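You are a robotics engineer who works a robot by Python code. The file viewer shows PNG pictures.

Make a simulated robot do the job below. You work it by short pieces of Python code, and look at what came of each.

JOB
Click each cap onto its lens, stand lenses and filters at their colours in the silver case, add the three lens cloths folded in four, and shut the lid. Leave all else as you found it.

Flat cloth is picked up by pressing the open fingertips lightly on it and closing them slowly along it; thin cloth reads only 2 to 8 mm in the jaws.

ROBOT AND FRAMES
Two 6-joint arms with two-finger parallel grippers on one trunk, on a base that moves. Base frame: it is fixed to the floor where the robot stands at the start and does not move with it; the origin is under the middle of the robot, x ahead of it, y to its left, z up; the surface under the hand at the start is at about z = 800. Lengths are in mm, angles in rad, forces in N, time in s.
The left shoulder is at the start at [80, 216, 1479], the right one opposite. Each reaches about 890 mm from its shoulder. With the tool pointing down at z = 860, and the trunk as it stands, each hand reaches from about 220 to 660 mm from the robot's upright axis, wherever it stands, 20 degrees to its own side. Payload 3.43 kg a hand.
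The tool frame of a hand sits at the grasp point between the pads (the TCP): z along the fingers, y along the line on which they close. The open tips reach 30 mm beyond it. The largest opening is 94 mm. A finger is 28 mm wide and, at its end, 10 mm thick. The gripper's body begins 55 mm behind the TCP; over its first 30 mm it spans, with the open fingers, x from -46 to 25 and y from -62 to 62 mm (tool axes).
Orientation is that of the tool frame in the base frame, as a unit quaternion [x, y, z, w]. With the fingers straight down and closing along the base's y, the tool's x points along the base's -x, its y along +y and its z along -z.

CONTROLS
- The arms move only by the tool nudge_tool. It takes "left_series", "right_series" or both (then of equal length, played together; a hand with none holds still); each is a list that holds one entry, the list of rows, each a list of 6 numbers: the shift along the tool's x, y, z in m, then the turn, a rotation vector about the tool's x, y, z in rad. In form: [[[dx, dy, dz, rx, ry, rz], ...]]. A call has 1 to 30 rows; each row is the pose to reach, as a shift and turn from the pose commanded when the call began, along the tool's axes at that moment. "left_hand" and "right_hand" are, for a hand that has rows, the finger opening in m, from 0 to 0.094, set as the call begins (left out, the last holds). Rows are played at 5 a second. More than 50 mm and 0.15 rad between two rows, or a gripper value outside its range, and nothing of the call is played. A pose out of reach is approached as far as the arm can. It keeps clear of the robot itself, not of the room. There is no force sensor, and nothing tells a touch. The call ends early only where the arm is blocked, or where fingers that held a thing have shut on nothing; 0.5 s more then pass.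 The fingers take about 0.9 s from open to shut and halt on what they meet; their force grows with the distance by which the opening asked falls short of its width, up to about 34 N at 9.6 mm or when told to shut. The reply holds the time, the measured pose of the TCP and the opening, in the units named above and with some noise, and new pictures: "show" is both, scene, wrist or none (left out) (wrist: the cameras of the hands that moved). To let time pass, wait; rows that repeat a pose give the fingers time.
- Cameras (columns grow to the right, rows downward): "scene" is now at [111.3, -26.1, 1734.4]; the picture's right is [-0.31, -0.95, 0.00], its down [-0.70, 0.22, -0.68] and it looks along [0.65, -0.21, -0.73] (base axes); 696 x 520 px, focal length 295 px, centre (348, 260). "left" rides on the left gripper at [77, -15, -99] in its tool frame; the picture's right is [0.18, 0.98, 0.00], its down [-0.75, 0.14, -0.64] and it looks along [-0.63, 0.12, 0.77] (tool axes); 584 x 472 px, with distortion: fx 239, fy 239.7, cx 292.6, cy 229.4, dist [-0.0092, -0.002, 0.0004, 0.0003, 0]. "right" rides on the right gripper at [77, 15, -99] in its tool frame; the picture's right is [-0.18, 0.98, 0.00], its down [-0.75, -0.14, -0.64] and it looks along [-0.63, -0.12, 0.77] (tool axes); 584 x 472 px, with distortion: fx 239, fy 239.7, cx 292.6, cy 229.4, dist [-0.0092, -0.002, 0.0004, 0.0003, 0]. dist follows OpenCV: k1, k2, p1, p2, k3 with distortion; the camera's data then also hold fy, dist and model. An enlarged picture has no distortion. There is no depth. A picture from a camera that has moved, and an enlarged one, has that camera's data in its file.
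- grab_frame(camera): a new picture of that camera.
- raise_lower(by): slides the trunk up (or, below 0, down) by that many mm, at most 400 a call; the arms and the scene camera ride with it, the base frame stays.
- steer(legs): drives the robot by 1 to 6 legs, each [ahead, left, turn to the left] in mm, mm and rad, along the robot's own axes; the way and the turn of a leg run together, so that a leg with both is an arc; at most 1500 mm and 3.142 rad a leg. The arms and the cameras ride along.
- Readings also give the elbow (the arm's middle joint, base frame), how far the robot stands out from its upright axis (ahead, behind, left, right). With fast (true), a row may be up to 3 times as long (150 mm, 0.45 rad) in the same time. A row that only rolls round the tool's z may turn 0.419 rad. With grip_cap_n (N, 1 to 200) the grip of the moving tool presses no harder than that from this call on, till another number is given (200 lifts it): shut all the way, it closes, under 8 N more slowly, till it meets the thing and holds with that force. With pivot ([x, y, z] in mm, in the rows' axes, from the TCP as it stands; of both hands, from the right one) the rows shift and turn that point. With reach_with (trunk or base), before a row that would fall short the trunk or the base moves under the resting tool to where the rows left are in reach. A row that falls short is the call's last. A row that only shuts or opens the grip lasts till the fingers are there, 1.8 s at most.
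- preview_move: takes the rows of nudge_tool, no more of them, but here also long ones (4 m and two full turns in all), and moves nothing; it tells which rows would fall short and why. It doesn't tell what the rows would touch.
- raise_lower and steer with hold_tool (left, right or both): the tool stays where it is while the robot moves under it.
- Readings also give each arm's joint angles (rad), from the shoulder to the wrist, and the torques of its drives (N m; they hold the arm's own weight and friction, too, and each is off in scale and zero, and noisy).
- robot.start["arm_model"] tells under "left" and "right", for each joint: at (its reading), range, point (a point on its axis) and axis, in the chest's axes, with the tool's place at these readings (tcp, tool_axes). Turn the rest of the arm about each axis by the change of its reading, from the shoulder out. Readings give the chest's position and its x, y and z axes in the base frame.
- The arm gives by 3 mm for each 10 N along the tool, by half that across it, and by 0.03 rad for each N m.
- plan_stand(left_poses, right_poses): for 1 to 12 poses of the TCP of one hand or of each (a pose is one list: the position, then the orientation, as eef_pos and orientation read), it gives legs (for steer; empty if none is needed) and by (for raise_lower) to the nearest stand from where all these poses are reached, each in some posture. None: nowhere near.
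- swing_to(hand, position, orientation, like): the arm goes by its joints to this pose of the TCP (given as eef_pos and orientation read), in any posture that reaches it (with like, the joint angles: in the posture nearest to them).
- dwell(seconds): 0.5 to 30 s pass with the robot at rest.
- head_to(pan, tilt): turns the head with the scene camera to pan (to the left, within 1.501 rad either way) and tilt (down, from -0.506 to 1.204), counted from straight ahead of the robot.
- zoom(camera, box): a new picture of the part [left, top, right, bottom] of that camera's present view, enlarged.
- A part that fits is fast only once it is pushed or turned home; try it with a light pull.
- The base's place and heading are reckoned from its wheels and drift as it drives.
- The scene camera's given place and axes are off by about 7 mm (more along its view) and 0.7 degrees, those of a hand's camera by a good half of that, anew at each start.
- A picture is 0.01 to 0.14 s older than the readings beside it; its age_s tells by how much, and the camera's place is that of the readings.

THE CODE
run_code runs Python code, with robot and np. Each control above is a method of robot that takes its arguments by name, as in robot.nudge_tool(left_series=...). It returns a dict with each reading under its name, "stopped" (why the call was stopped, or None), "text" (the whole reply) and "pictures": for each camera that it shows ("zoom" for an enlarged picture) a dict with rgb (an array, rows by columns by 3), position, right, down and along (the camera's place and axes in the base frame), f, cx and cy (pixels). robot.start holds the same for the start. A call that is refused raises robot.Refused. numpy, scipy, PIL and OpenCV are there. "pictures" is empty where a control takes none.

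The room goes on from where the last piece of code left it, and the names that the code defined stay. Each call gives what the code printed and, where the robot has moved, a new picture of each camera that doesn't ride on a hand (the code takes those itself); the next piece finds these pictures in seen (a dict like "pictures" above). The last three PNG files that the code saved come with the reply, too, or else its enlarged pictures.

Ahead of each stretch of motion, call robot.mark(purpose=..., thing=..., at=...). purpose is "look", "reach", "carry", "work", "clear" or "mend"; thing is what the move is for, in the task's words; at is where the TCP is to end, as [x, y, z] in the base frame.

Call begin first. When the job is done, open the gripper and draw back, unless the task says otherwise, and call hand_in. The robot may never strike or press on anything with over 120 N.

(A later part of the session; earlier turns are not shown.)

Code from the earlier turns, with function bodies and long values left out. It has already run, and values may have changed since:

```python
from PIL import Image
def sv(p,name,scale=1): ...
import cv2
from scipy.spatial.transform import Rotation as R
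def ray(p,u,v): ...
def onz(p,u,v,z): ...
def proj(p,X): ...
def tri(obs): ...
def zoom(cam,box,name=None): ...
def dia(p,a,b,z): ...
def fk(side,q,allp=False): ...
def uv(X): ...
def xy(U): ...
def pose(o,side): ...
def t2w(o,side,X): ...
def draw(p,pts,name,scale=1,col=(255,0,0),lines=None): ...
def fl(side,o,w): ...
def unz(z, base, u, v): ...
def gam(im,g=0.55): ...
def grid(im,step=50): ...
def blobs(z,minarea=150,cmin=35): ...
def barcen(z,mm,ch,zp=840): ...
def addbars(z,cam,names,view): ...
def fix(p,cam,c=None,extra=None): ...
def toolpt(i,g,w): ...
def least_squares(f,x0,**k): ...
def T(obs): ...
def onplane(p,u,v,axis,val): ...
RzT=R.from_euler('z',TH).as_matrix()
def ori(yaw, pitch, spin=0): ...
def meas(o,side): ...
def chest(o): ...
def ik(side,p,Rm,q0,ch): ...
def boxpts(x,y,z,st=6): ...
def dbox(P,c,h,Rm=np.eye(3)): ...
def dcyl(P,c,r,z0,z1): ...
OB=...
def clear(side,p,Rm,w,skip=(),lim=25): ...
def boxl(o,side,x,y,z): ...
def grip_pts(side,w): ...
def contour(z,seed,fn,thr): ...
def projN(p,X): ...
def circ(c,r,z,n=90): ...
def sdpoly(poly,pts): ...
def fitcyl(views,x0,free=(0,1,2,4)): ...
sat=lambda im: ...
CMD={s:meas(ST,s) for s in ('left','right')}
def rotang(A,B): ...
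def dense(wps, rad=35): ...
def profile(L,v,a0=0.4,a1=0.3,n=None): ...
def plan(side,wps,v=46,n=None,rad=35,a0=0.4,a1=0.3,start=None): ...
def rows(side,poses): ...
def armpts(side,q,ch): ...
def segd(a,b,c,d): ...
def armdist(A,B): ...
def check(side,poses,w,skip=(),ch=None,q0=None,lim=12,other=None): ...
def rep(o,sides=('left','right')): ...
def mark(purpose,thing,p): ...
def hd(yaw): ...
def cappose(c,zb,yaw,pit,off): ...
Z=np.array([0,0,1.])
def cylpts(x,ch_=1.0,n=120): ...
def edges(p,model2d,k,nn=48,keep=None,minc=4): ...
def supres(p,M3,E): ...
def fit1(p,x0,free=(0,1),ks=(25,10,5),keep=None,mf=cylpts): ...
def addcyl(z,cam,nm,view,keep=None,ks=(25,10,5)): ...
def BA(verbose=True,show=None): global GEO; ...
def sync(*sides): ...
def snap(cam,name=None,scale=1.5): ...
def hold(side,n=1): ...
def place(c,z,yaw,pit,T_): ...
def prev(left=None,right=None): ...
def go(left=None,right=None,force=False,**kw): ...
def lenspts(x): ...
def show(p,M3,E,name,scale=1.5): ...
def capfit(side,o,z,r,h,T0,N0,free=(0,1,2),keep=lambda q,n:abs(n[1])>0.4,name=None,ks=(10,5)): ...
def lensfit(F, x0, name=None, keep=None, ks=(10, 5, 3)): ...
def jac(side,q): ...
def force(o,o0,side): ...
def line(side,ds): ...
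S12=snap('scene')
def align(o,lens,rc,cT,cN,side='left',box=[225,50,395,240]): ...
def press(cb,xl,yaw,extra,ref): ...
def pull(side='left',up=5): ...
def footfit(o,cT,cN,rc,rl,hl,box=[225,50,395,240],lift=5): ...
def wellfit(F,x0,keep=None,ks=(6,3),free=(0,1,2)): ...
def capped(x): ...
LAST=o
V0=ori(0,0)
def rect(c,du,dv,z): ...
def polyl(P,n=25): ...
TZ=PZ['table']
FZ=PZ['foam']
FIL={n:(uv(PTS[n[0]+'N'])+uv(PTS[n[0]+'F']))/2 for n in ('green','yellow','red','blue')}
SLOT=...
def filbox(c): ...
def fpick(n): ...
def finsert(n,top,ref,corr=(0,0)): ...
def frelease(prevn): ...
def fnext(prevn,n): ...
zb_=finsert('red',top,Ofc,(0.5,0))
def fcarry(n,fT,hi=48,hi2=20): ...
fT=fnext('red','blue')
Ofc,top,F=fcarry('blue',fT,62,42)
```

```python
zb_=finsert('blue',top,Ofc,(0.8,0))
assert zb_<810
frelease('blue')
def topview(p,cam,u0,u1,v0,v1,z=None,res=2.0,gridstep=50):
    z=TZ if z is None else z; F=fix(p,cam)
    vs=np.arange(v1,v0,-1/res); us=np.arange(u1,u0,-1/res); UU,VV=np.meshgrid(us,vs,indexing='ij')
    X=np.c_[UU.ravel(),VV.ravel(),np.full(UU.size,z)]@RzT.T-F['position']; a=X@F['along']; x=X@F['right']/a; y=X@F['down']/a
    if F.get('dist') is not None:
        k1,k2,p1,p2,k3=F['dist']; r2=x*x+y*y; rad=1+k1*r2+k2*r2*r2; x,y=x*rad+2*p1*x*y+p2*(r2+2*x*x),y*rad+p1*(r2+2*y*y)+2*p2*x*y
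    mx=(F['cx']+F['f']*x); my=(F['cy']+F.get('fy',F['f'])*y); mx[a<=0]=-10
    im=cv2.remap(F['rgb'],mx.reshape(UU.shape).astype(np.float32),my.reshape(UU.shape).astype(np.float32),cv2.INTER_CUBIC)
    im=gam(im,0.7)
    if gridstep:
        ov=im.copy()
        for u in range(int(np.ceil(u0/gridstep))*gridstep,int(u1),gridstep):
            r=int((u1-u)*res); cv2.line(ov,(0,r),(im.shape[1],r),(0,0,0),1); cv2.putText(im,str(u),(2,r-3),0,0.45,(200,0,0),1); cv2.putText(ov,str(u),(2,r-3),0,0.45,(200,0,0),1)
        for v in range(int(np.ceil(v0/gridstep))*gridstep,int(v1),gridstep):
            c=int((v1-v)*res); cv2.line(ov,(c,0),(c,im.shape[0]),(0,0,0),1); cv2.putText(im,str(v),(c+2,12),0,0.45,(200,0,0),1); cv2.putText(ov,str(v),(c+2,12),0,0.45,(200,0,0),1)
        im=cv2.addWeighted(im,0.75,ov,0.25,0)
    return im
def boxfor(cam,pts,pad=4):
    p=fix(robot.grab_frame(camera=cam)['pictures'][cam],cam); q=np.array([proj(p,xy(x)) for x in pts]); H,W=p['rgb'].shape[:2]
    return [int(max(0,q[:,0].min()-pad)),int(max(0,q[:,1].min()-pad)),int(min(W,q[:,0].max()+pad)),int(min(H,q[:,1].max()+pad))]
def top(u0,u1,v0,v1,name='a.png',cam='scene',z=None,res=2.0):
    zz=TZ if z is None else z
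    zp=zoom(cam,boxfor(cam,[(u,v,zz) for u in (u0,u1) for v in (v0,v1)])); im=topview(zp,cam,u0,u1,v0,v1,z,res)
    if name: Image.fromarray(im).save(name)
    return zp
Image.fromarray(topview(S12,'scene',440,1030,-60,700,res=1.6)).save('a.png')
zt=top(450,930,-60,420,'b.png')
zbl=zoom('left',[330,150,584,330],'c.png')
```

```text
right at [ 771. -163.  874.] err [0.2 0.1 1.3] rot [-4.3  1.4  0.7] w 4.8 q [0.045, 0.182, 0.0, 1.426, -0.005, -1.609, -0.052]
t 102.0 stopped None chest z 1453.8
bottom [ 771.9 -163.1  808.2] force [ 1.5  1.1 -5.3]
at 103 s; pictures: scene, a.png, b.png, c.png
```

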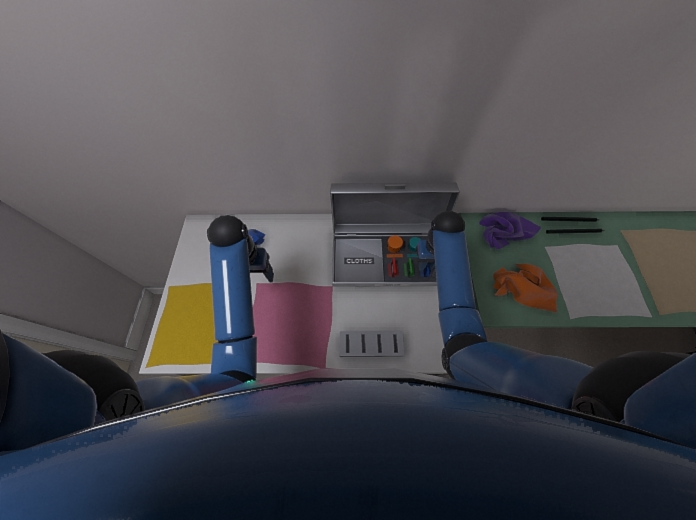

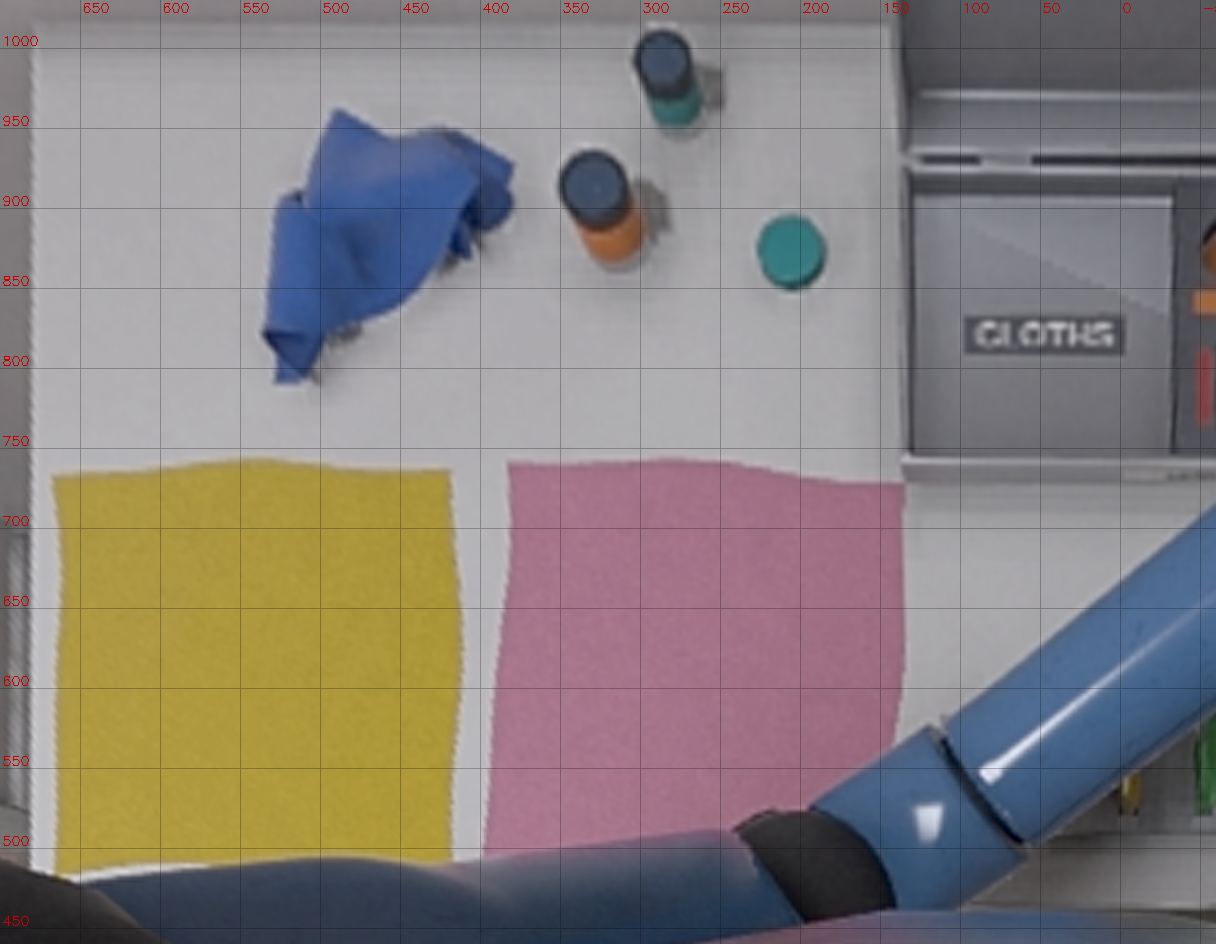

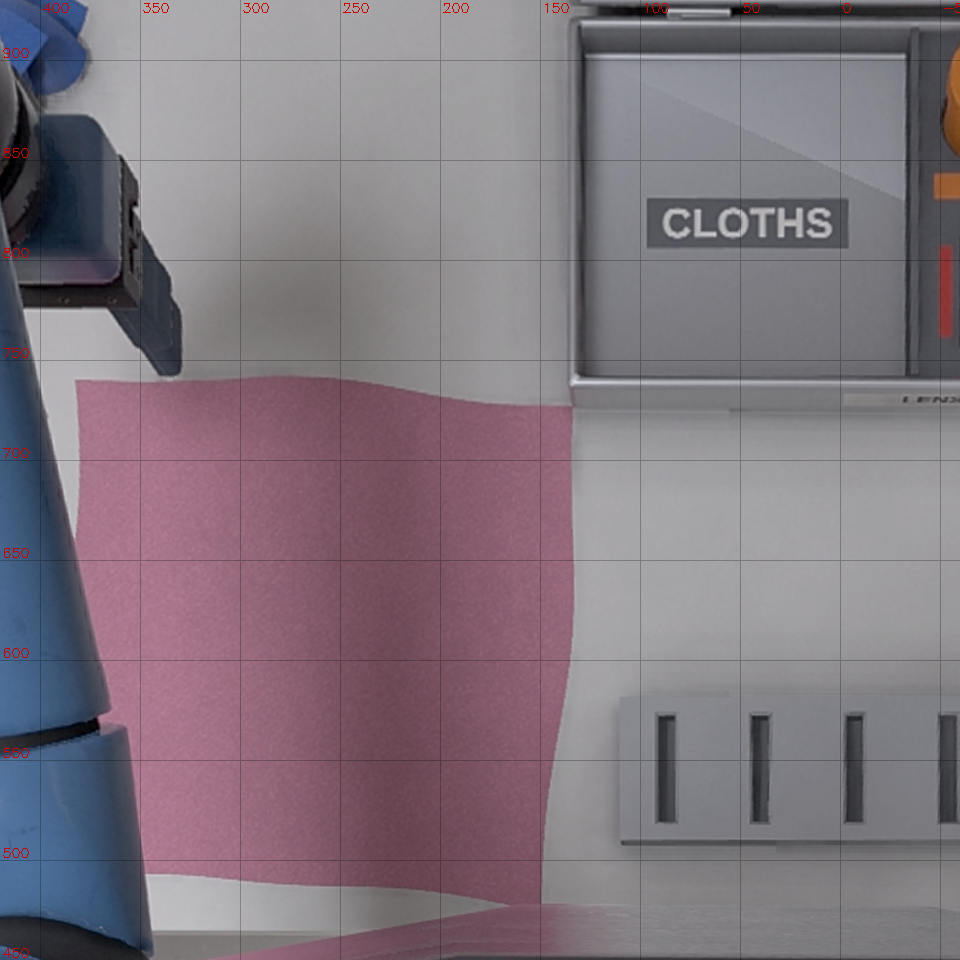

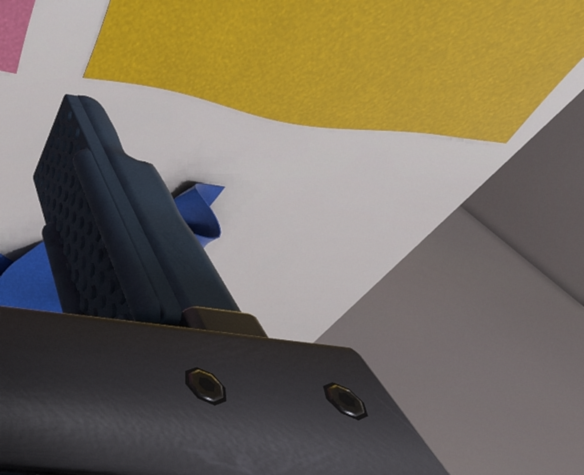

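```python
def tilt(t,Rm): return R.from_euler('y',-t,degrees=True).as_matrix()@Rm
OB['rack']=lambda P:dbox(P,np.array([541,19,812]),np.array([35,92,13]))
OB['fil']=lambda P:dbox(P,np.array([771.6,-137,829]),np.array([25,80,29]))
sync('right'); p0,_=CMD['right']
pr=plan('right',[(p0+40*Z,V0,16),(np.array([646,-95,925.]),ori(86,0))]); check('right',pr,40,('fil',)); 
mark('clear','blue filter',[646,-95,925])
o=go(right=pr,rw=24,grip_cap_n=200)
mark('reach','pink cloth (drive left)',[600,150,925])
o=robot.steer(legs=[[-46,245,0]]); LAST=o; sync('left','right'); print(o['text']); print(chest(o))
zt=top(440,1020,-260,700,'a.png',res=1.3); zc5=zoom('scene',boxfor('scene',[(u,v,830) for u in (720,900) for v in (-250,-30)]),'b.png')
bl,_=blobs(zc5)
for k,b in enumerate(bl): print(k,b[1],b[2],b[3],uv(onz(fix(zc5,'scene'),*b[1],825.3)))
```

```text
right rows 14 ik err 0.0 elbow [1.48, 1.97] wrist [-1.81, -1.66] maxstep 0.12 arms 311 {}
right at [645.5 -95.5 925.4] err [-0.5 -0.5  0.4] rot [ 4.4 -0.9  1.6] w 24.0 q [-0.155, -0.157, 0.0, 1.97, 0.005, -1.812, -1.353]
t 106.6 stopped None chest z 1453.7
clock: 109.2
left_eef_pos: [799.7, 350.2, 960.6]
left_orientation: [0.152, 0.988, -0.002, 0.0]
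left_gripper_width: 57.2
left_joint angles: [0.124, 0.0, 0.0, 1.922, 0.003, -1.922, -0.117]
left_joint torques: [0.14, 8.26, -0.3, 6.6, 0.25, -0.02, -0.01]
left_elbow: [494.0, 408.0, 1092.0]
right_eef_pos: [619.5, -40.4, 925.6]
right_orientation: [-0.563, 0.827, 0.0, 0.001]
right_gripper_width: 24.0
right_joint angles: [-0.157, -0.155, 0.0, 1.969, 0.002, -1.813, -1.351]
right_joint torques: [-0.96, 5.84, -1.13, 8.28, -0.09, -0.08, -0.09]
right_elbow: [306.0, 8.0, 1090.0]
trunk travel left (down, up): [-785.0, 55.0]
robot x, y, heading: [314.3, 235.5, -0.317]
stands out: [470.0, 400.0, 370.0, 360.0]
chest position: [315.5, 235.6, 1453.7]
chest axes: [[0.9516, -0.3074, 0.0001], [0.3074, 0.9516, -0.001], [0.0002, 0.001, 1.0]]
head pan, tilt: [0.0, 1.1]
(array([ 229.9,  319.7, 1453.7]), array([[ 1.,  0., -0.],
       [-0.,  1.,  0.],
       [ 0., -0.,  1.]]))
0 [164.5 138.8] 14600 [ 12 214 155] [869.7 -81.6 825.3]
1 [327.9 139.6] 9599 [ 93 191  99] [ 868.7 -150.3  825.3]
2 [490.9 142.2] 6333 [133 154 114] [ 866.7 -218.6  825.3]
3 [459.2 183.3] 384 [133 167  61] [ 846.6 -200.4  825.3]
4 [172.8 285.6] 8388 [  1 198 129] [798.9 -71.8 825.3]
5 [325.3 230.9] 3166 [ 93 173  90] [ 824.1 -139.6  825.3]
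6 [489.1 230.1] 3178 [132 148 105] [ 823.9 -207.2  825.3]
7 [565.5 319.9] 7001 [ 23 224 100] [ 781.6 -227.6  825.3]
8 [316.7 315.6] 3073 [ 61 132  91] [ 784.5 -127.5  825.3]
9 [437.6 322.7] 6546 [110 200  83] [ 780.8 -175.6  825.3]
10 [512.2 339.6] 1625 [ 23 207 138] [ 772.8 -203.8  825.3]
11 [133.1 341.5] 1574 [  0 191 123] [773.2 -50.9 825.3]
12 [385.7 340.2] 1593 [111 186 118] [ 773.  -152.9  825.3]
13 [259.4 341.1] 1291 [ 62 140  89] [ 773.  -101.9  825.3]
14 [ 33.  485.8] 4203 [108 145 118] [709.7  -0.2 825.3]
at 109 s; pictures: scene, a.png, b.png
```

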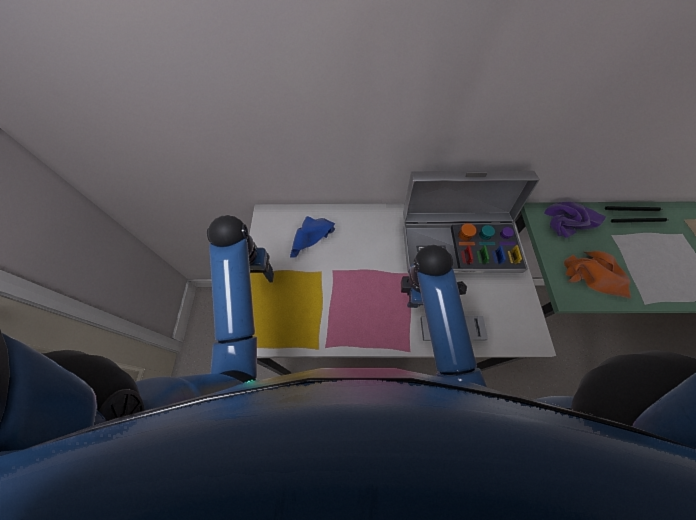

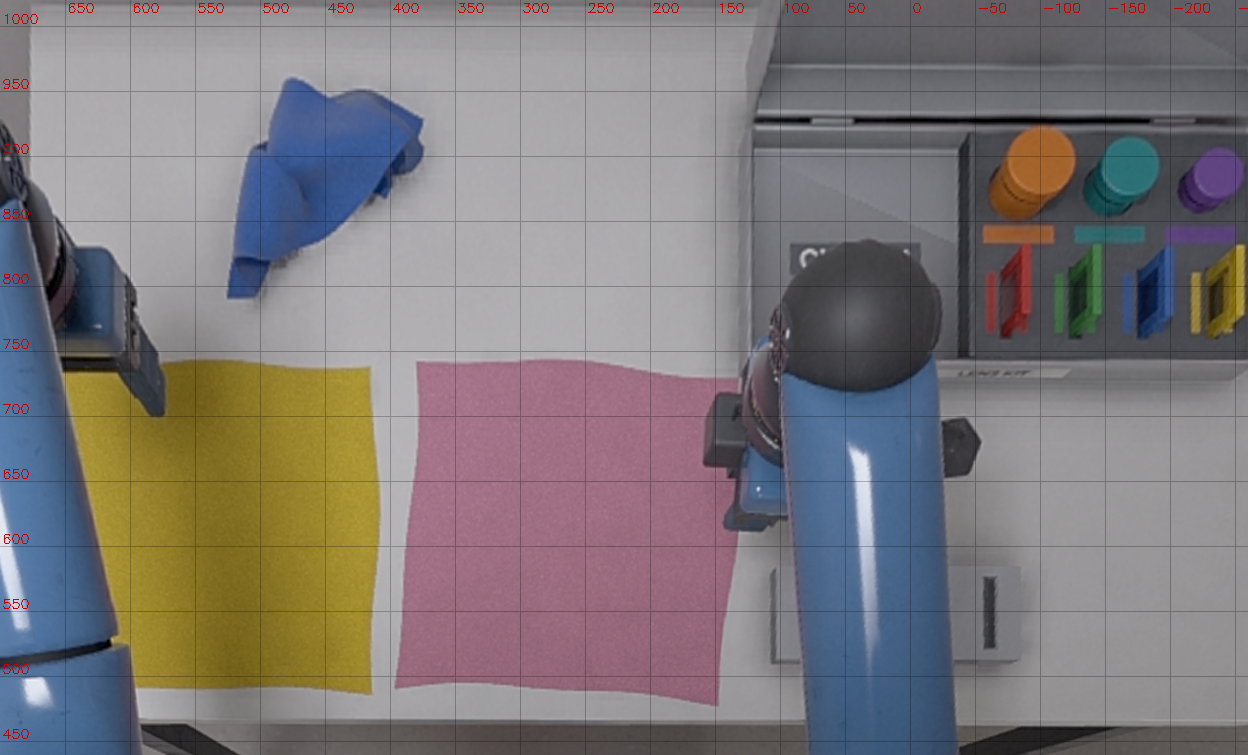

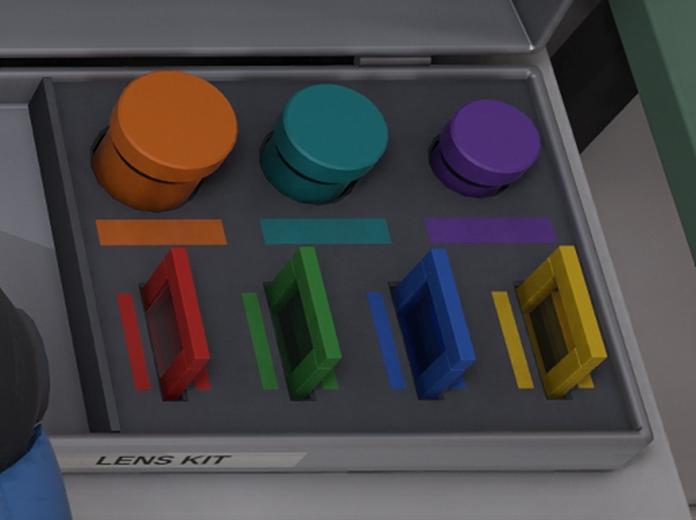

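```python
yw=-3.1; RLc=ori(-90+yw,0); RRc=ori(90+yw,0)
cL=np.array([615.4,368,0]); cR=np.array([604,155,0]); zc0=TZ+30+6
pl=plan('left',[(cL+Z*(zc0+35),RLc,25),(cL+Z*zc0,RLc)]); pr=plan('right',[(cR+Z*(zc0+35),RRc,25),(cR+Z*zc0,RRc)],n=len(pl))
qL=check('left',pl,40,('table',)); check('right',pr,40,('table',),other=qL)
mark('reach','pink cloth, middle of both side edges',cR+Z*(TZ+28))
o=go(left=pl,right=pr,lw=40,rw=40); Oref=o
sync('left','right')
dl=cL+Z*(TZ+30-1.8)-CMD['left'][0]; dr=cR+Z*(TZ+30-1.8)-CMD['right'][0]
o=go(left=line('left',[dl*0.55,dl*0.9,dl]),right=line('right',[dr*0.55,dr*0.9,dr])); print(force(o,Oref,'left')[0],force(o,Oref,'right')[0])
def both(name='a.png',bl=[170,60,470,290],br=[115,60,415,290]):
    a=zoom('left',bl); b=zoom('right',br); Image.fromarray(gam(np.hstack([a['rgb'],b['rgb']]),.75)).save(name)
both()
```

```text
left rows 15 ik err 0.0 elbow [1.54, 1.92] wrist [-1.91, -1.53] maxstep 0.08 arms 110 {}
right rows 15 ik err 0.0 elbow [1.67, 1.96] wrist [-1.8, -1.53] maxstep 0.02 arms 103 {}
left at [616.1 367.3 834.2] err [ 0.7 -0.7 -0.8] rot [-3.2  2.5 -2.5] w 40.4 q [-0.49, -0.014, 0.0, 1.539, 0.003, -1.527, -1.129]
right at [604.2 153.6 834.9] err [ 0.2 -1.4 -0.1] rot [-0.4  2.8  1.9] w 40.0 q [-0.178, -0.145, 0.0, 1.676, 0.0, -1.532, -1.347]
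t 112.6 stopped None chest z 1453.7
left at [615.  367.8 830.8] err [-0.4 -0.2  3.6] rot [ 1.6 -1.2  1.6] w 40.4 q [-0.49, -0.014, 0.0, 1.525, 0.003, -1.513, -1.129]
right at [604.2 155.3 831.6] err [0.2 0.3 4.4] rot [-3.7 -4.7  0. ] w 40.0 q [-0.187, -0.141, 0.0, 1.658, -0.003, -1.517, -1.339]
t 113.5 stopped None chest z 1454.0
[ 0.7 -2.2 -9.3] [  1.2   3.4 -13.3]
at 114 s; pictures: scene, a.png
```

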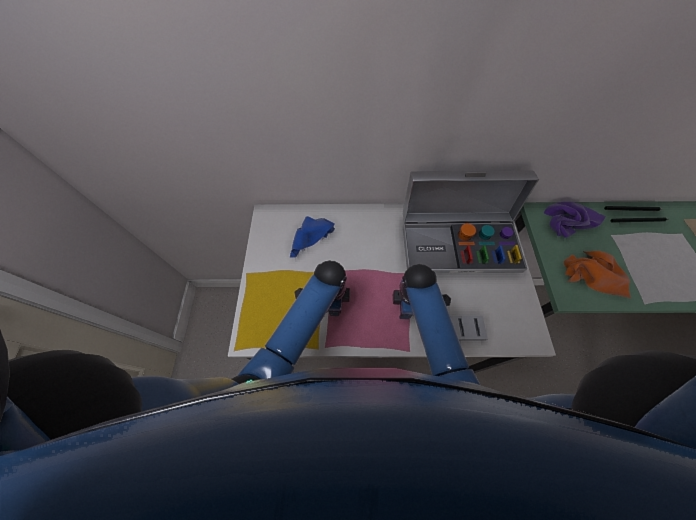

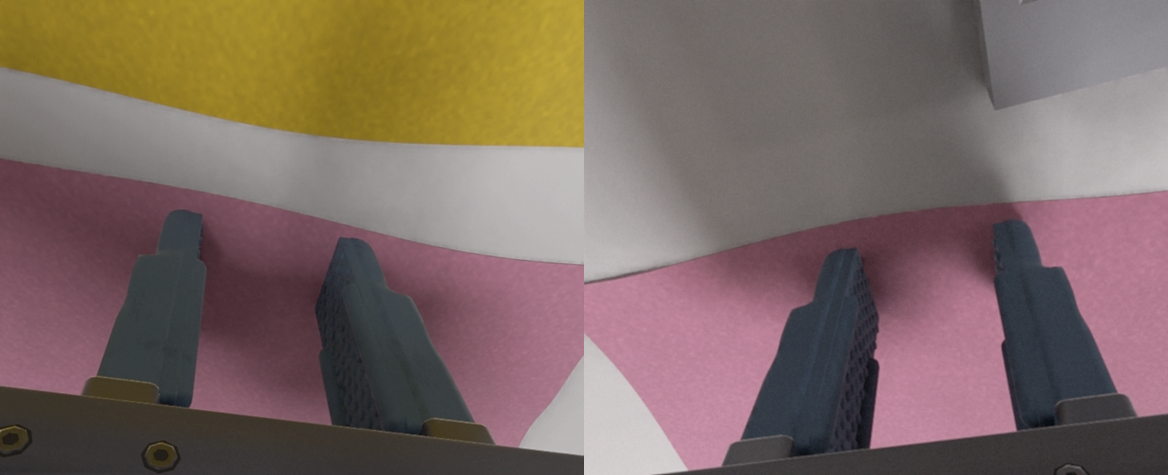

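```python
o=go(left=line('left',[1.8*Z]*7),right=line('right',[2.6*Z]*7),lw=0,rw=0,grip_cap_n=7); print(force(o,Oref,'left')[0],force(o,Oref,'right')[0])
both(); top(440,800,80,460,'b.png')
```

```text
left at [614.7 367.8 830.8] err [-0.7 -0.2  1.8] rot [ 4.4 -0.9  2.8] w 23.6 q [-0.494, -0.016, 0.0, 1.531, 0.0, -1.515, -1.126]
right at [604.2 155.7 831.7] err [0.2 0.7 1.9] rot [ 3.5 -5.3 -0. ] w 13.6 q [-0.183, -0.143, 0.0, 1.663, 0.003, -1.515, -1.342]
t 115.6 stopped None chest z 1453.7
[ 0.4 -0.6 -2.9] [-1.  -0.3 -5.6]
at 116 s; pictures: scene, a.png, b.png
```

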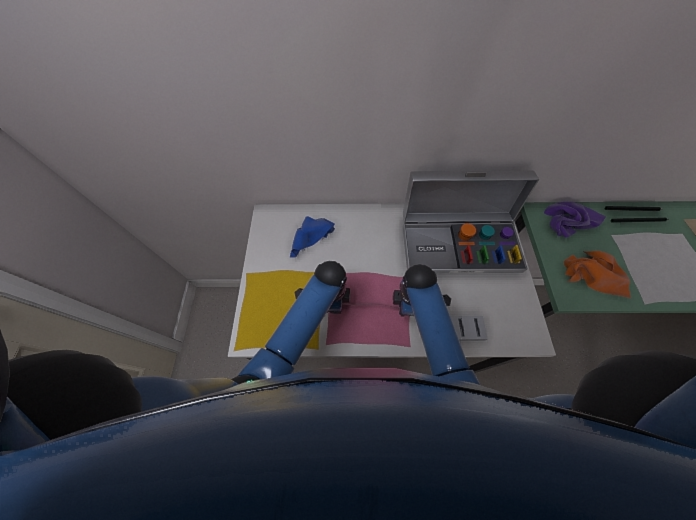

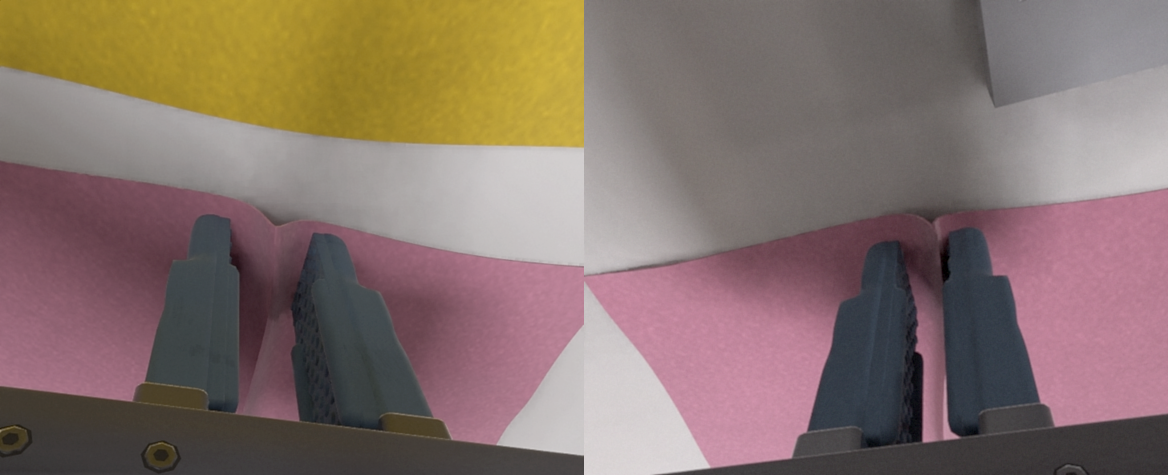

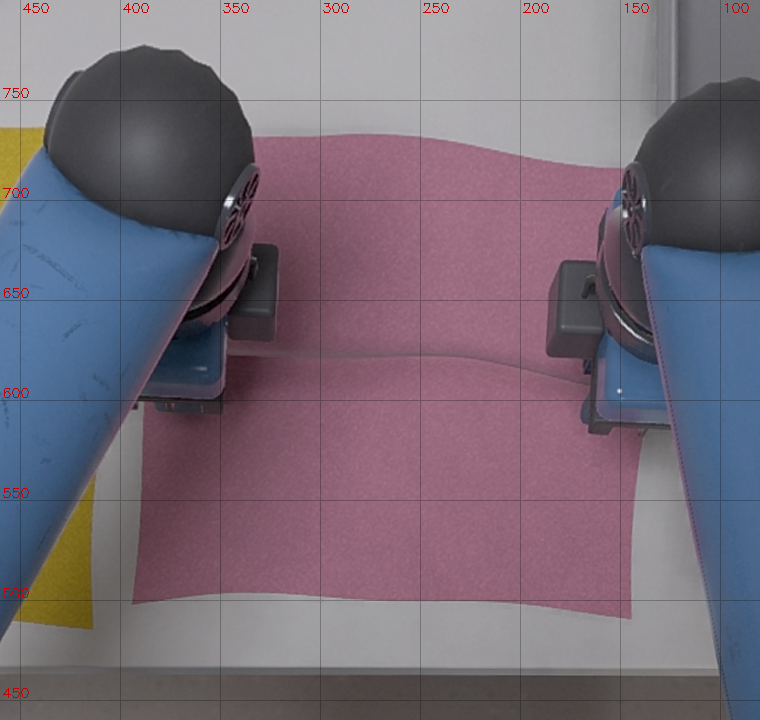

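```python
print(robot.dwell(seconds=0.5)['text']) if False else None
o=go(left=hold('left'),right=hold('right'),lw=0,rw=0,grip_cap_n=20); print(force(o,Oref,'left')[0],force(o,Oref,'right')[0])
both(); top(440,800,80,460,'b.png')
```

```text
left at [614.6 367.6 830.9] err [-0.8 -0.4  1.9] rot [ 4.7 -3.7  2.8] w 5.6 q [-0.494, -0.017, 0.0, 1.531, 0.0, -1.515, -1.124]
right at [604.2 155.8 831.6] err [0.2 0.8 1.8] rot [-0.9 -4.4  0. ] w 2.0 q [-0.185, -0.141, 0.0, 1.662, 0.0, -1.518, -1.34]
t 116.3 stopped None chest z 1453.7
[ 0.6 -0.7 -3.8] [ 0.4  1.1 -7.4]
at 117 s; pictures: scene, a.png, b.png
```

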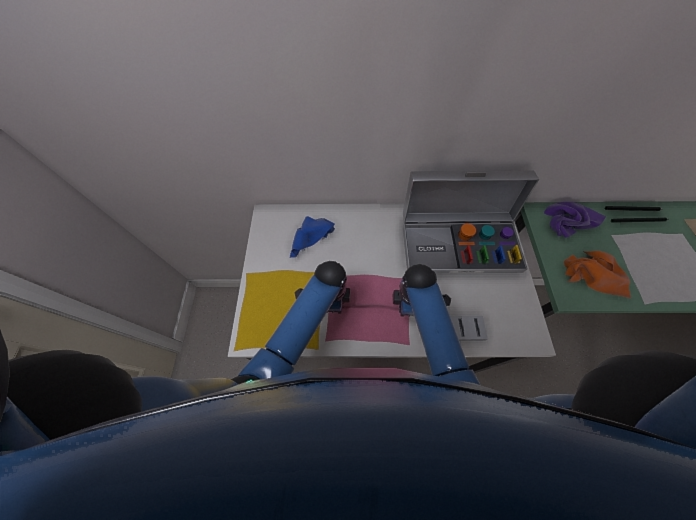

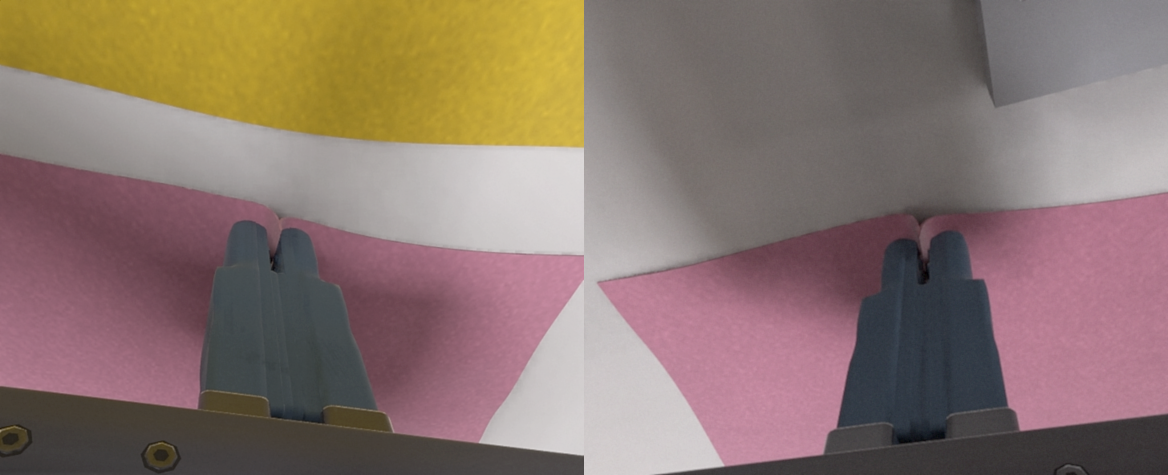

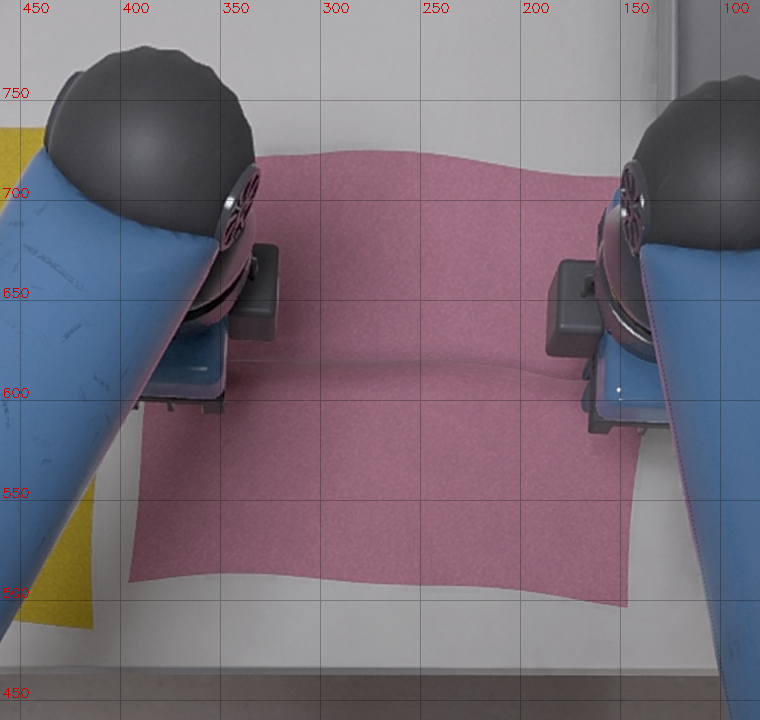

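```python
def pair(path,v=30,**k):
    # path: list of (offset, tilt[, radius]) from the present commanded poses
    (pL,RL),(pR,RR)=CMD['left'],CMD['right']
    wl=[(pL+np.array(w[0],float),tilt(w[1],RL),*w[2:]) for w in path]; wr=[(pR+np.array(w[0],float),tilt(w[1],RR),*w[2:]) for w in path]
    a=plan('left',wl,v=v,**k); b=plan('right',wr,v=v,n=len(a),**k); return a,b
pl,pr=pair([([10,2,60],0,30),([85,6,124],0)],v=24,a0=0.3,a1=0.3)
qL=check('left',pl,4,('table',)); check('right',pr,4,('table',),other=qL)
mark('work','fold pink cloth in half',pr[-1][0])
o=go(left=pl,right=pr)
snap('left','a.png'); snap('right','b.png'); zz=zoom('scene',[300,240,450,350],'c.png')
```

```text
left rows 10 ik err 0.0 elbow [1.54, 1.7] wrist [-1.85, -1.53] maxstep 0.06 arms 103 {}
right rows 10 ik err 0.0 elbow [1.67, 1.82] wrist [-1.88, -1.54] maxstep 0.06 arms 103 {}
left at [700.2 373.5 953.8] err [-0.2 -0.5  0.8] rot [2.8 0.4 2.8] w 2.0 q [-0.384, 0.19, 0.0, 1.665, 0.0, -1.857, -1.234]
right at [689.1 161.  953.7] err [ 0.1 -0.  -0.1] rot [ 0.4 -2.8  0. ] w 2.0 q [-0.161, 0.094, 0.0, 1.789, 0.0, -1.883, -1.365]
t 119.0 stopped None chest z 1453.7
at 120 s; pictures: scene, a.png, b.png, c.png
```

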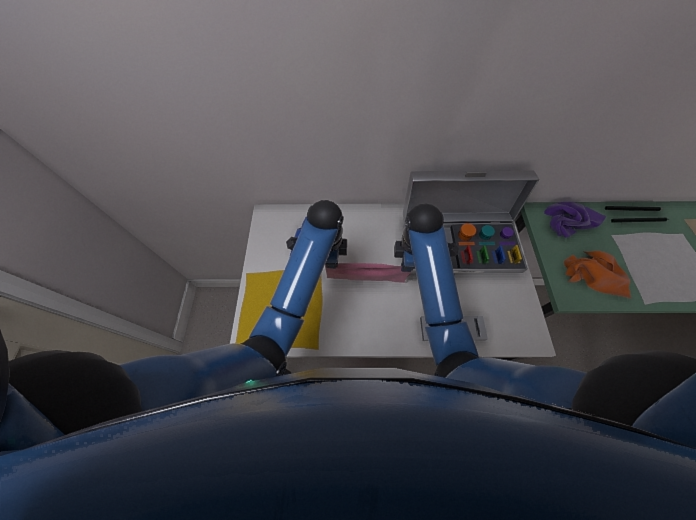

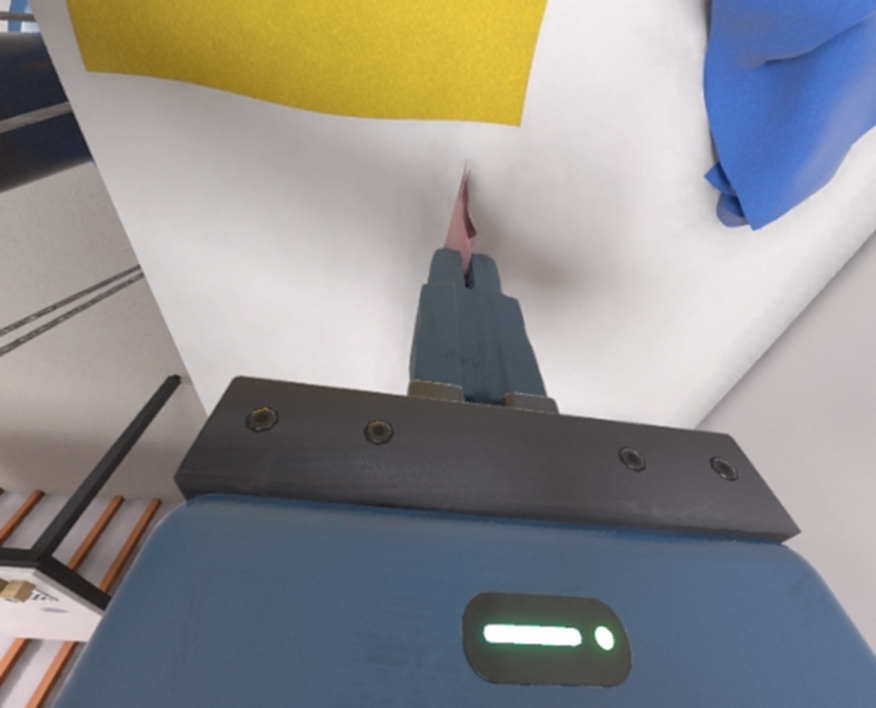

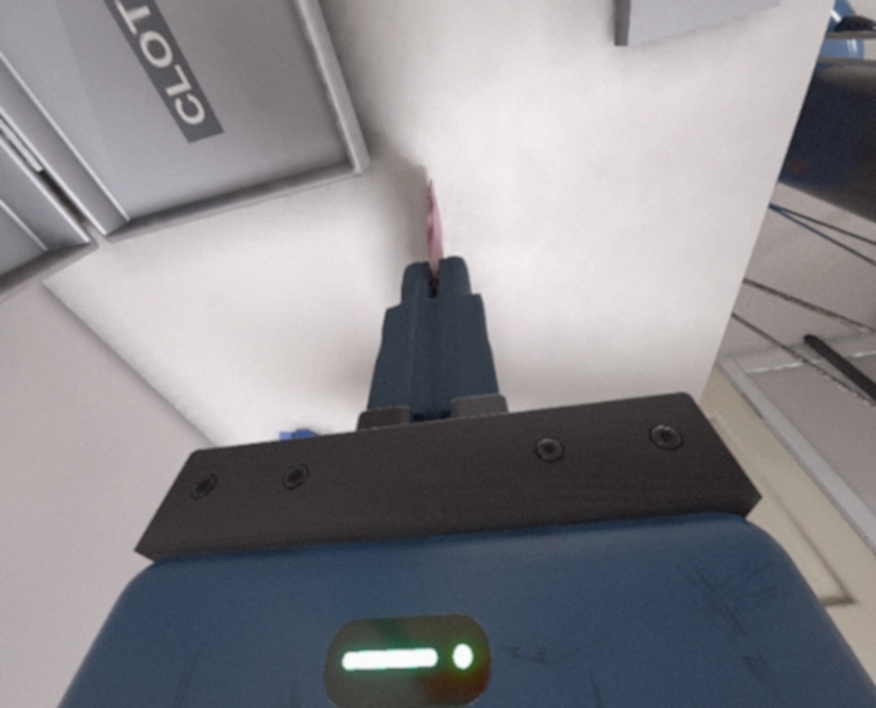

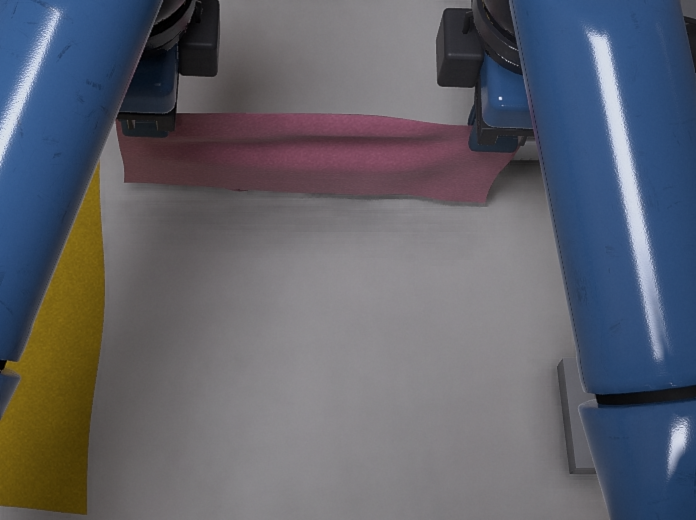

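```python
def tipoff(t): return 30*np.array([np.sin(np.radians(t)),0,-np.cos(np.radians(t))])
def tp(du,dv,dz,t,t0=0): return np.array([du,dv,dz])-tipoff(t)+tipoff(t0)
pl,pr=pair([(tp(-10,0,-17,2),2,12),(tp(-70,0,-68,14),14,20),(tp(-124,0,-112,25),25)],v=22,a0=0.4,a1=0.3)
qL=check('left',pl,4); check('right',pr,4,other=qL); print(prev(pl,pr))
o=go(left=pl,right=pr)
both(); top(440,800,80,460,'b.png')
```

```text
left rows 11 ik err 0.0 elbow [1.67, 1.81] wrist [-1.83, -1.15] maxstep 0.09 arms 103 {'finger-table': (6.2, 10)}
right rows 11 ik err 0.0 elbow [1.79, 1.92] wrist [-1.85, -0.99] maxstep 0.11 arms 103 {'finger-table': (7.0, 10)}
every row is in reach
left at [562.8 373.7 839.3] err [-1.  -0.3  1.1] rot [ 1.4 -1.3  1.2] w 2.0 q [-0.761, -0.328, 0.0, 1.784, -0.325, -1.152, -0.771]
right at [551.9 161.4 838.9] err [-0.4  0.4 -0.1] rot [ 2.6 -1.8  0.4] w 2.0 q [-0.365, -0.492, 0.0, 1.887, -0.175, -0.991, -1.093]
t 122.2 stopped None chest z 1453.7
at 122 s; pictures: scene, a.png, b.png
```

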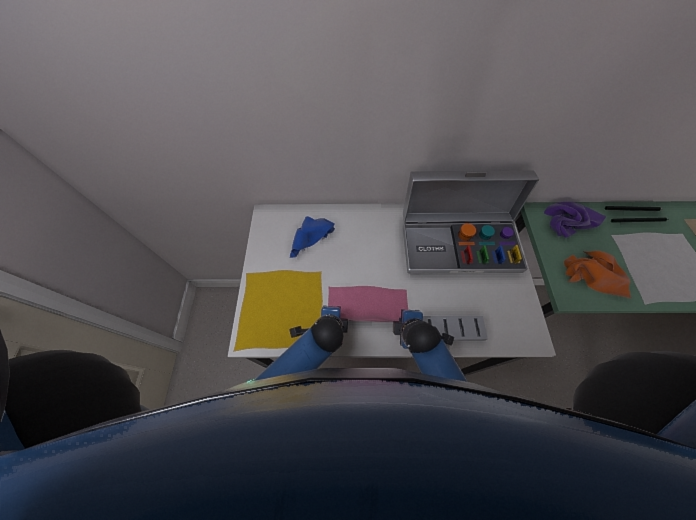

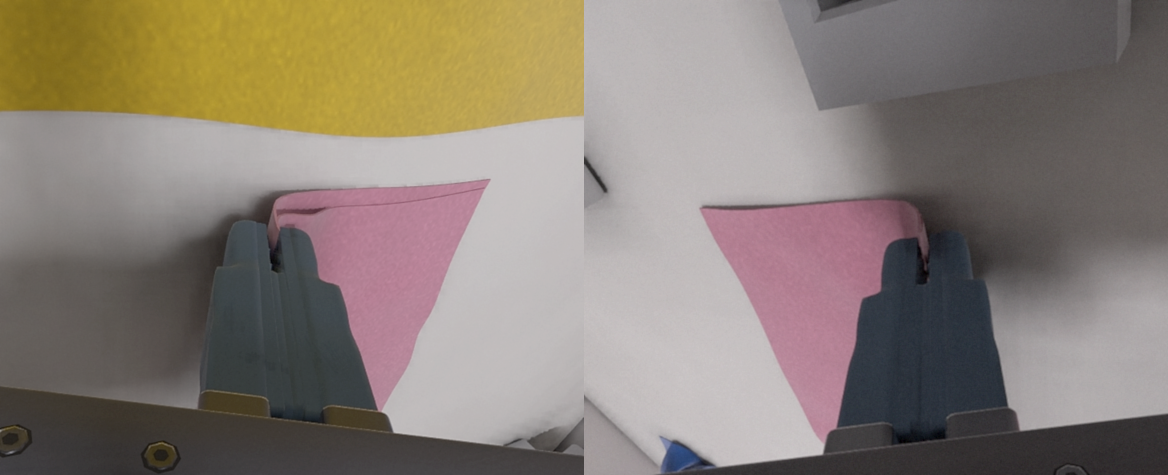

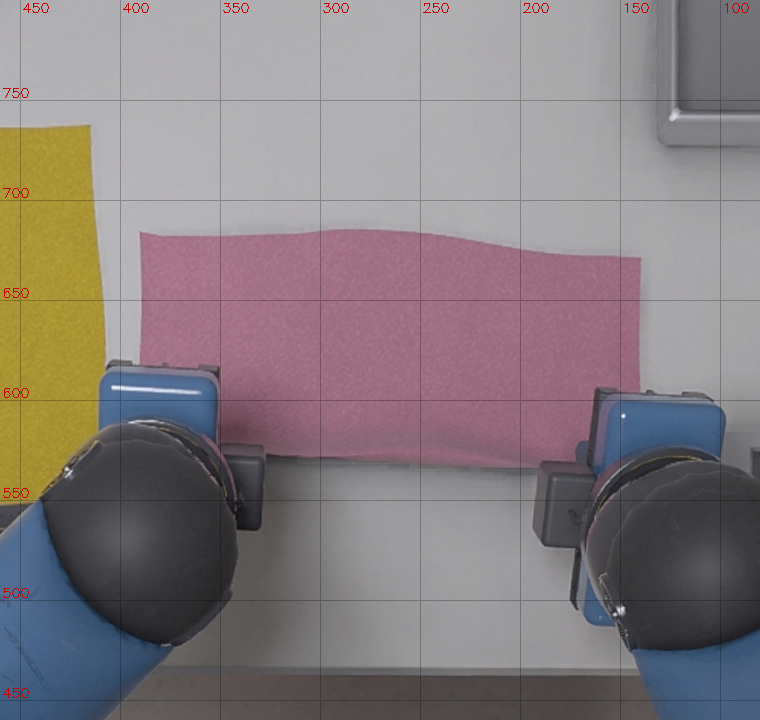

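```python
mark('clear','pink cloth',CMD['right'][0]+[-25,0,30])
o=go(left=hold('left'),right=hold('right'),lw=16,rw=16,grip_cap_n=200,quiet=True); print(o['left_gripper_width'],o['right_gripper_width'])
(pL,RL),(pR,RR)=CMD['left'],CMD['right']
hovL=(np.array([610,645,900.]),ori(-90,0)); hovR=(np.array([618,266,885.]),ori(-3,0))
wl=[(pL+[-22,0,10],RL,10),(pL+[-30,4,45],RL,20),hovL]; wr=[(pR+[-22,0,10],RR,10),(pR+[-30,4,45],RR,20),hovR]
pr=plan('right',wr,a0=0.25); pl=plan('left',wl,n=len(pr),a0=0.25)
qL=check('left',pl,16); check('right',pr,16,other=qL); print(prev(pl,pr))
mark('reach','pink cloth, middle of the folded strip',hovR[0]-54*Z)
o=go(left=pl,right=pr)
top(480,760,100,440,'a.png',res=3); snap('right','b.png')
```

```text
16.0 16.0
left rows 16 ik err 0.0 elbow [1.8, 2.04] wrist [-1.73, -1.16] maxstep 0.15 arms 103 {'finger-table': (6.3, 0)}
right rows 16 ik err 0.0 elbow [1.7, 2.07] wrist [-1.68, -1.0] maxstep 0.16 arms 250 {'finger-table': (9.1, 0)}
every row is in reach
left at [608.4 644.6 901.8] err [-1.6 -0.4  1.8] rot [ 2.  -4.  -0.6] w 16.0 q [0.365, -0.11, 0.0, 1.852, 0.0, -1.737, -1.93]
right at [618.2 265.9 884.6] err [ 0.2 -0.1 -0.4] rot [ 4.   0.5 -5.8] w 16.0 q [-0.492, -0.019, 0.0, 1.703, 0.002, -1.681, 0.545]
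t 126.7 stopped None chest z 1453.7
at 127 s; pictures: scene, a.png, b.png
```

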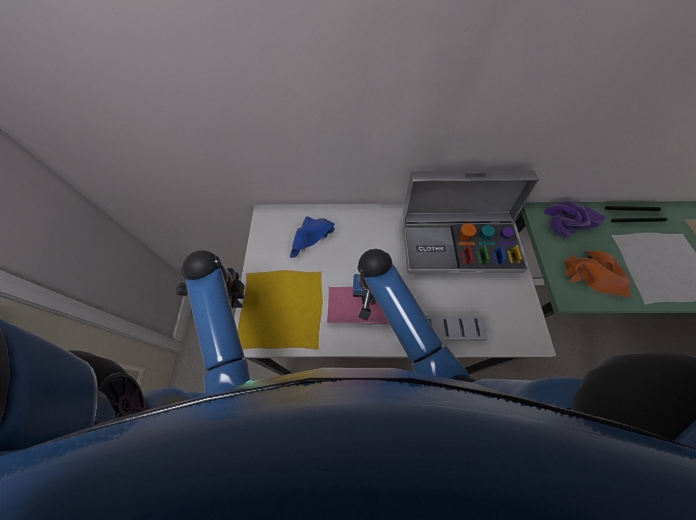

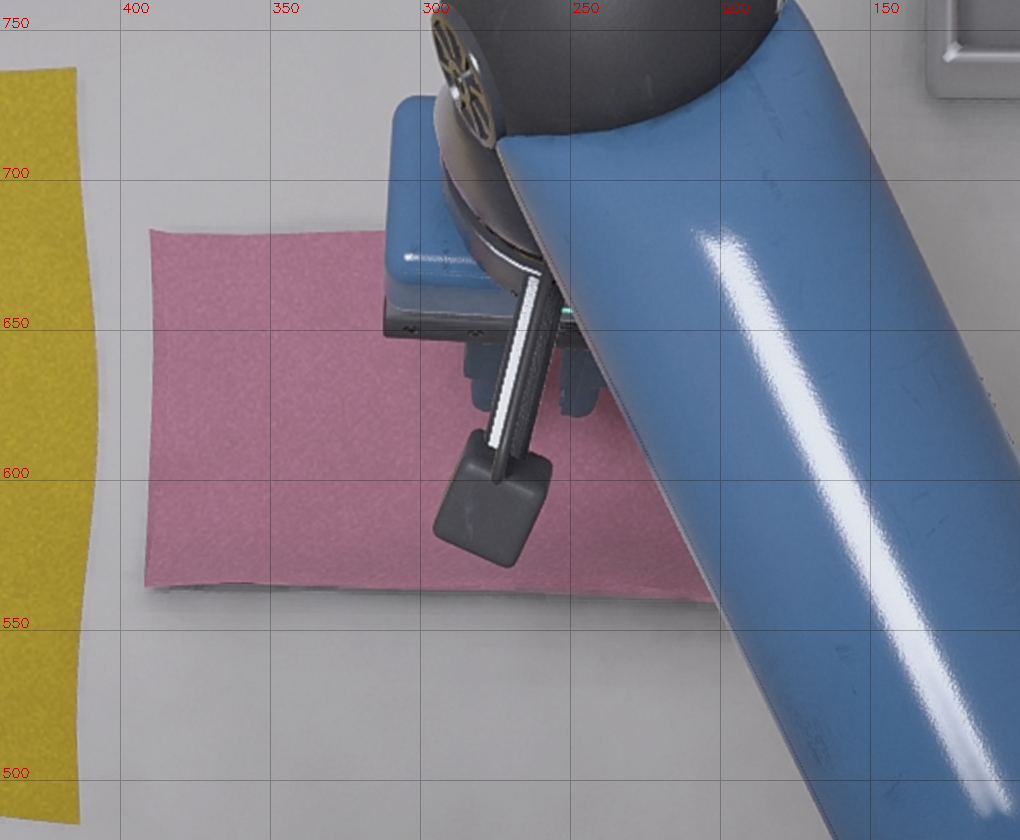

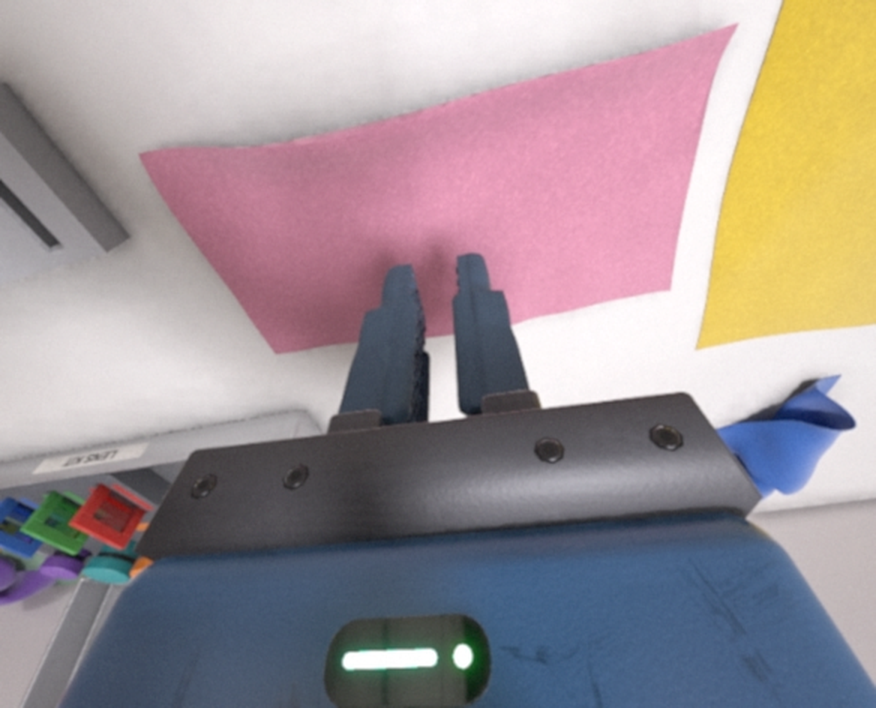

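```python
sync('right'); Oref=LAST
g=np.array([620,265.3,829.6]); Rg=ori(-3,0)
pr=plan('right',[(g,Rg)],v=18,a1=0.2)
o=go(right=pr,rw=40); print(force(o,Oref,'right')[0])
o=go(right=hold('right',13),rw=0,grip_cap_n=7); print(force(o,Oref,'right')[0])
zoom('right',[120,20,460,290],'a.png'); zoom('left',[180,150,420,290],'b.png'); top(480,760,100,440,'c.png',res=3)
```

```text
right at [620.1 265.6 831.9] err [0.1 0.3 2.3] rot [2.  0.3 2.4] w 40.0 q [-0.489, 0.0, 0.0, 1.515, 0.0, -1.513, 0.532]
t 128.2 stopped None chest z 1453.9
[ 1.7  0.5 -8.8]
right at [620.4 265.9 831.9] err [0.4 0.6 2.3] rot [-1.5 -4.2  0.4] w 2.0 q [-0.492, 0.0, 0.0, 1.515, -0.003, -1.513, 0.538]
t 133.8 stopped None chest z 1453.7
[ 1.4  0.8 -7.7]
at 134 s; pictures: scene, a.png, b.png, c.png
```

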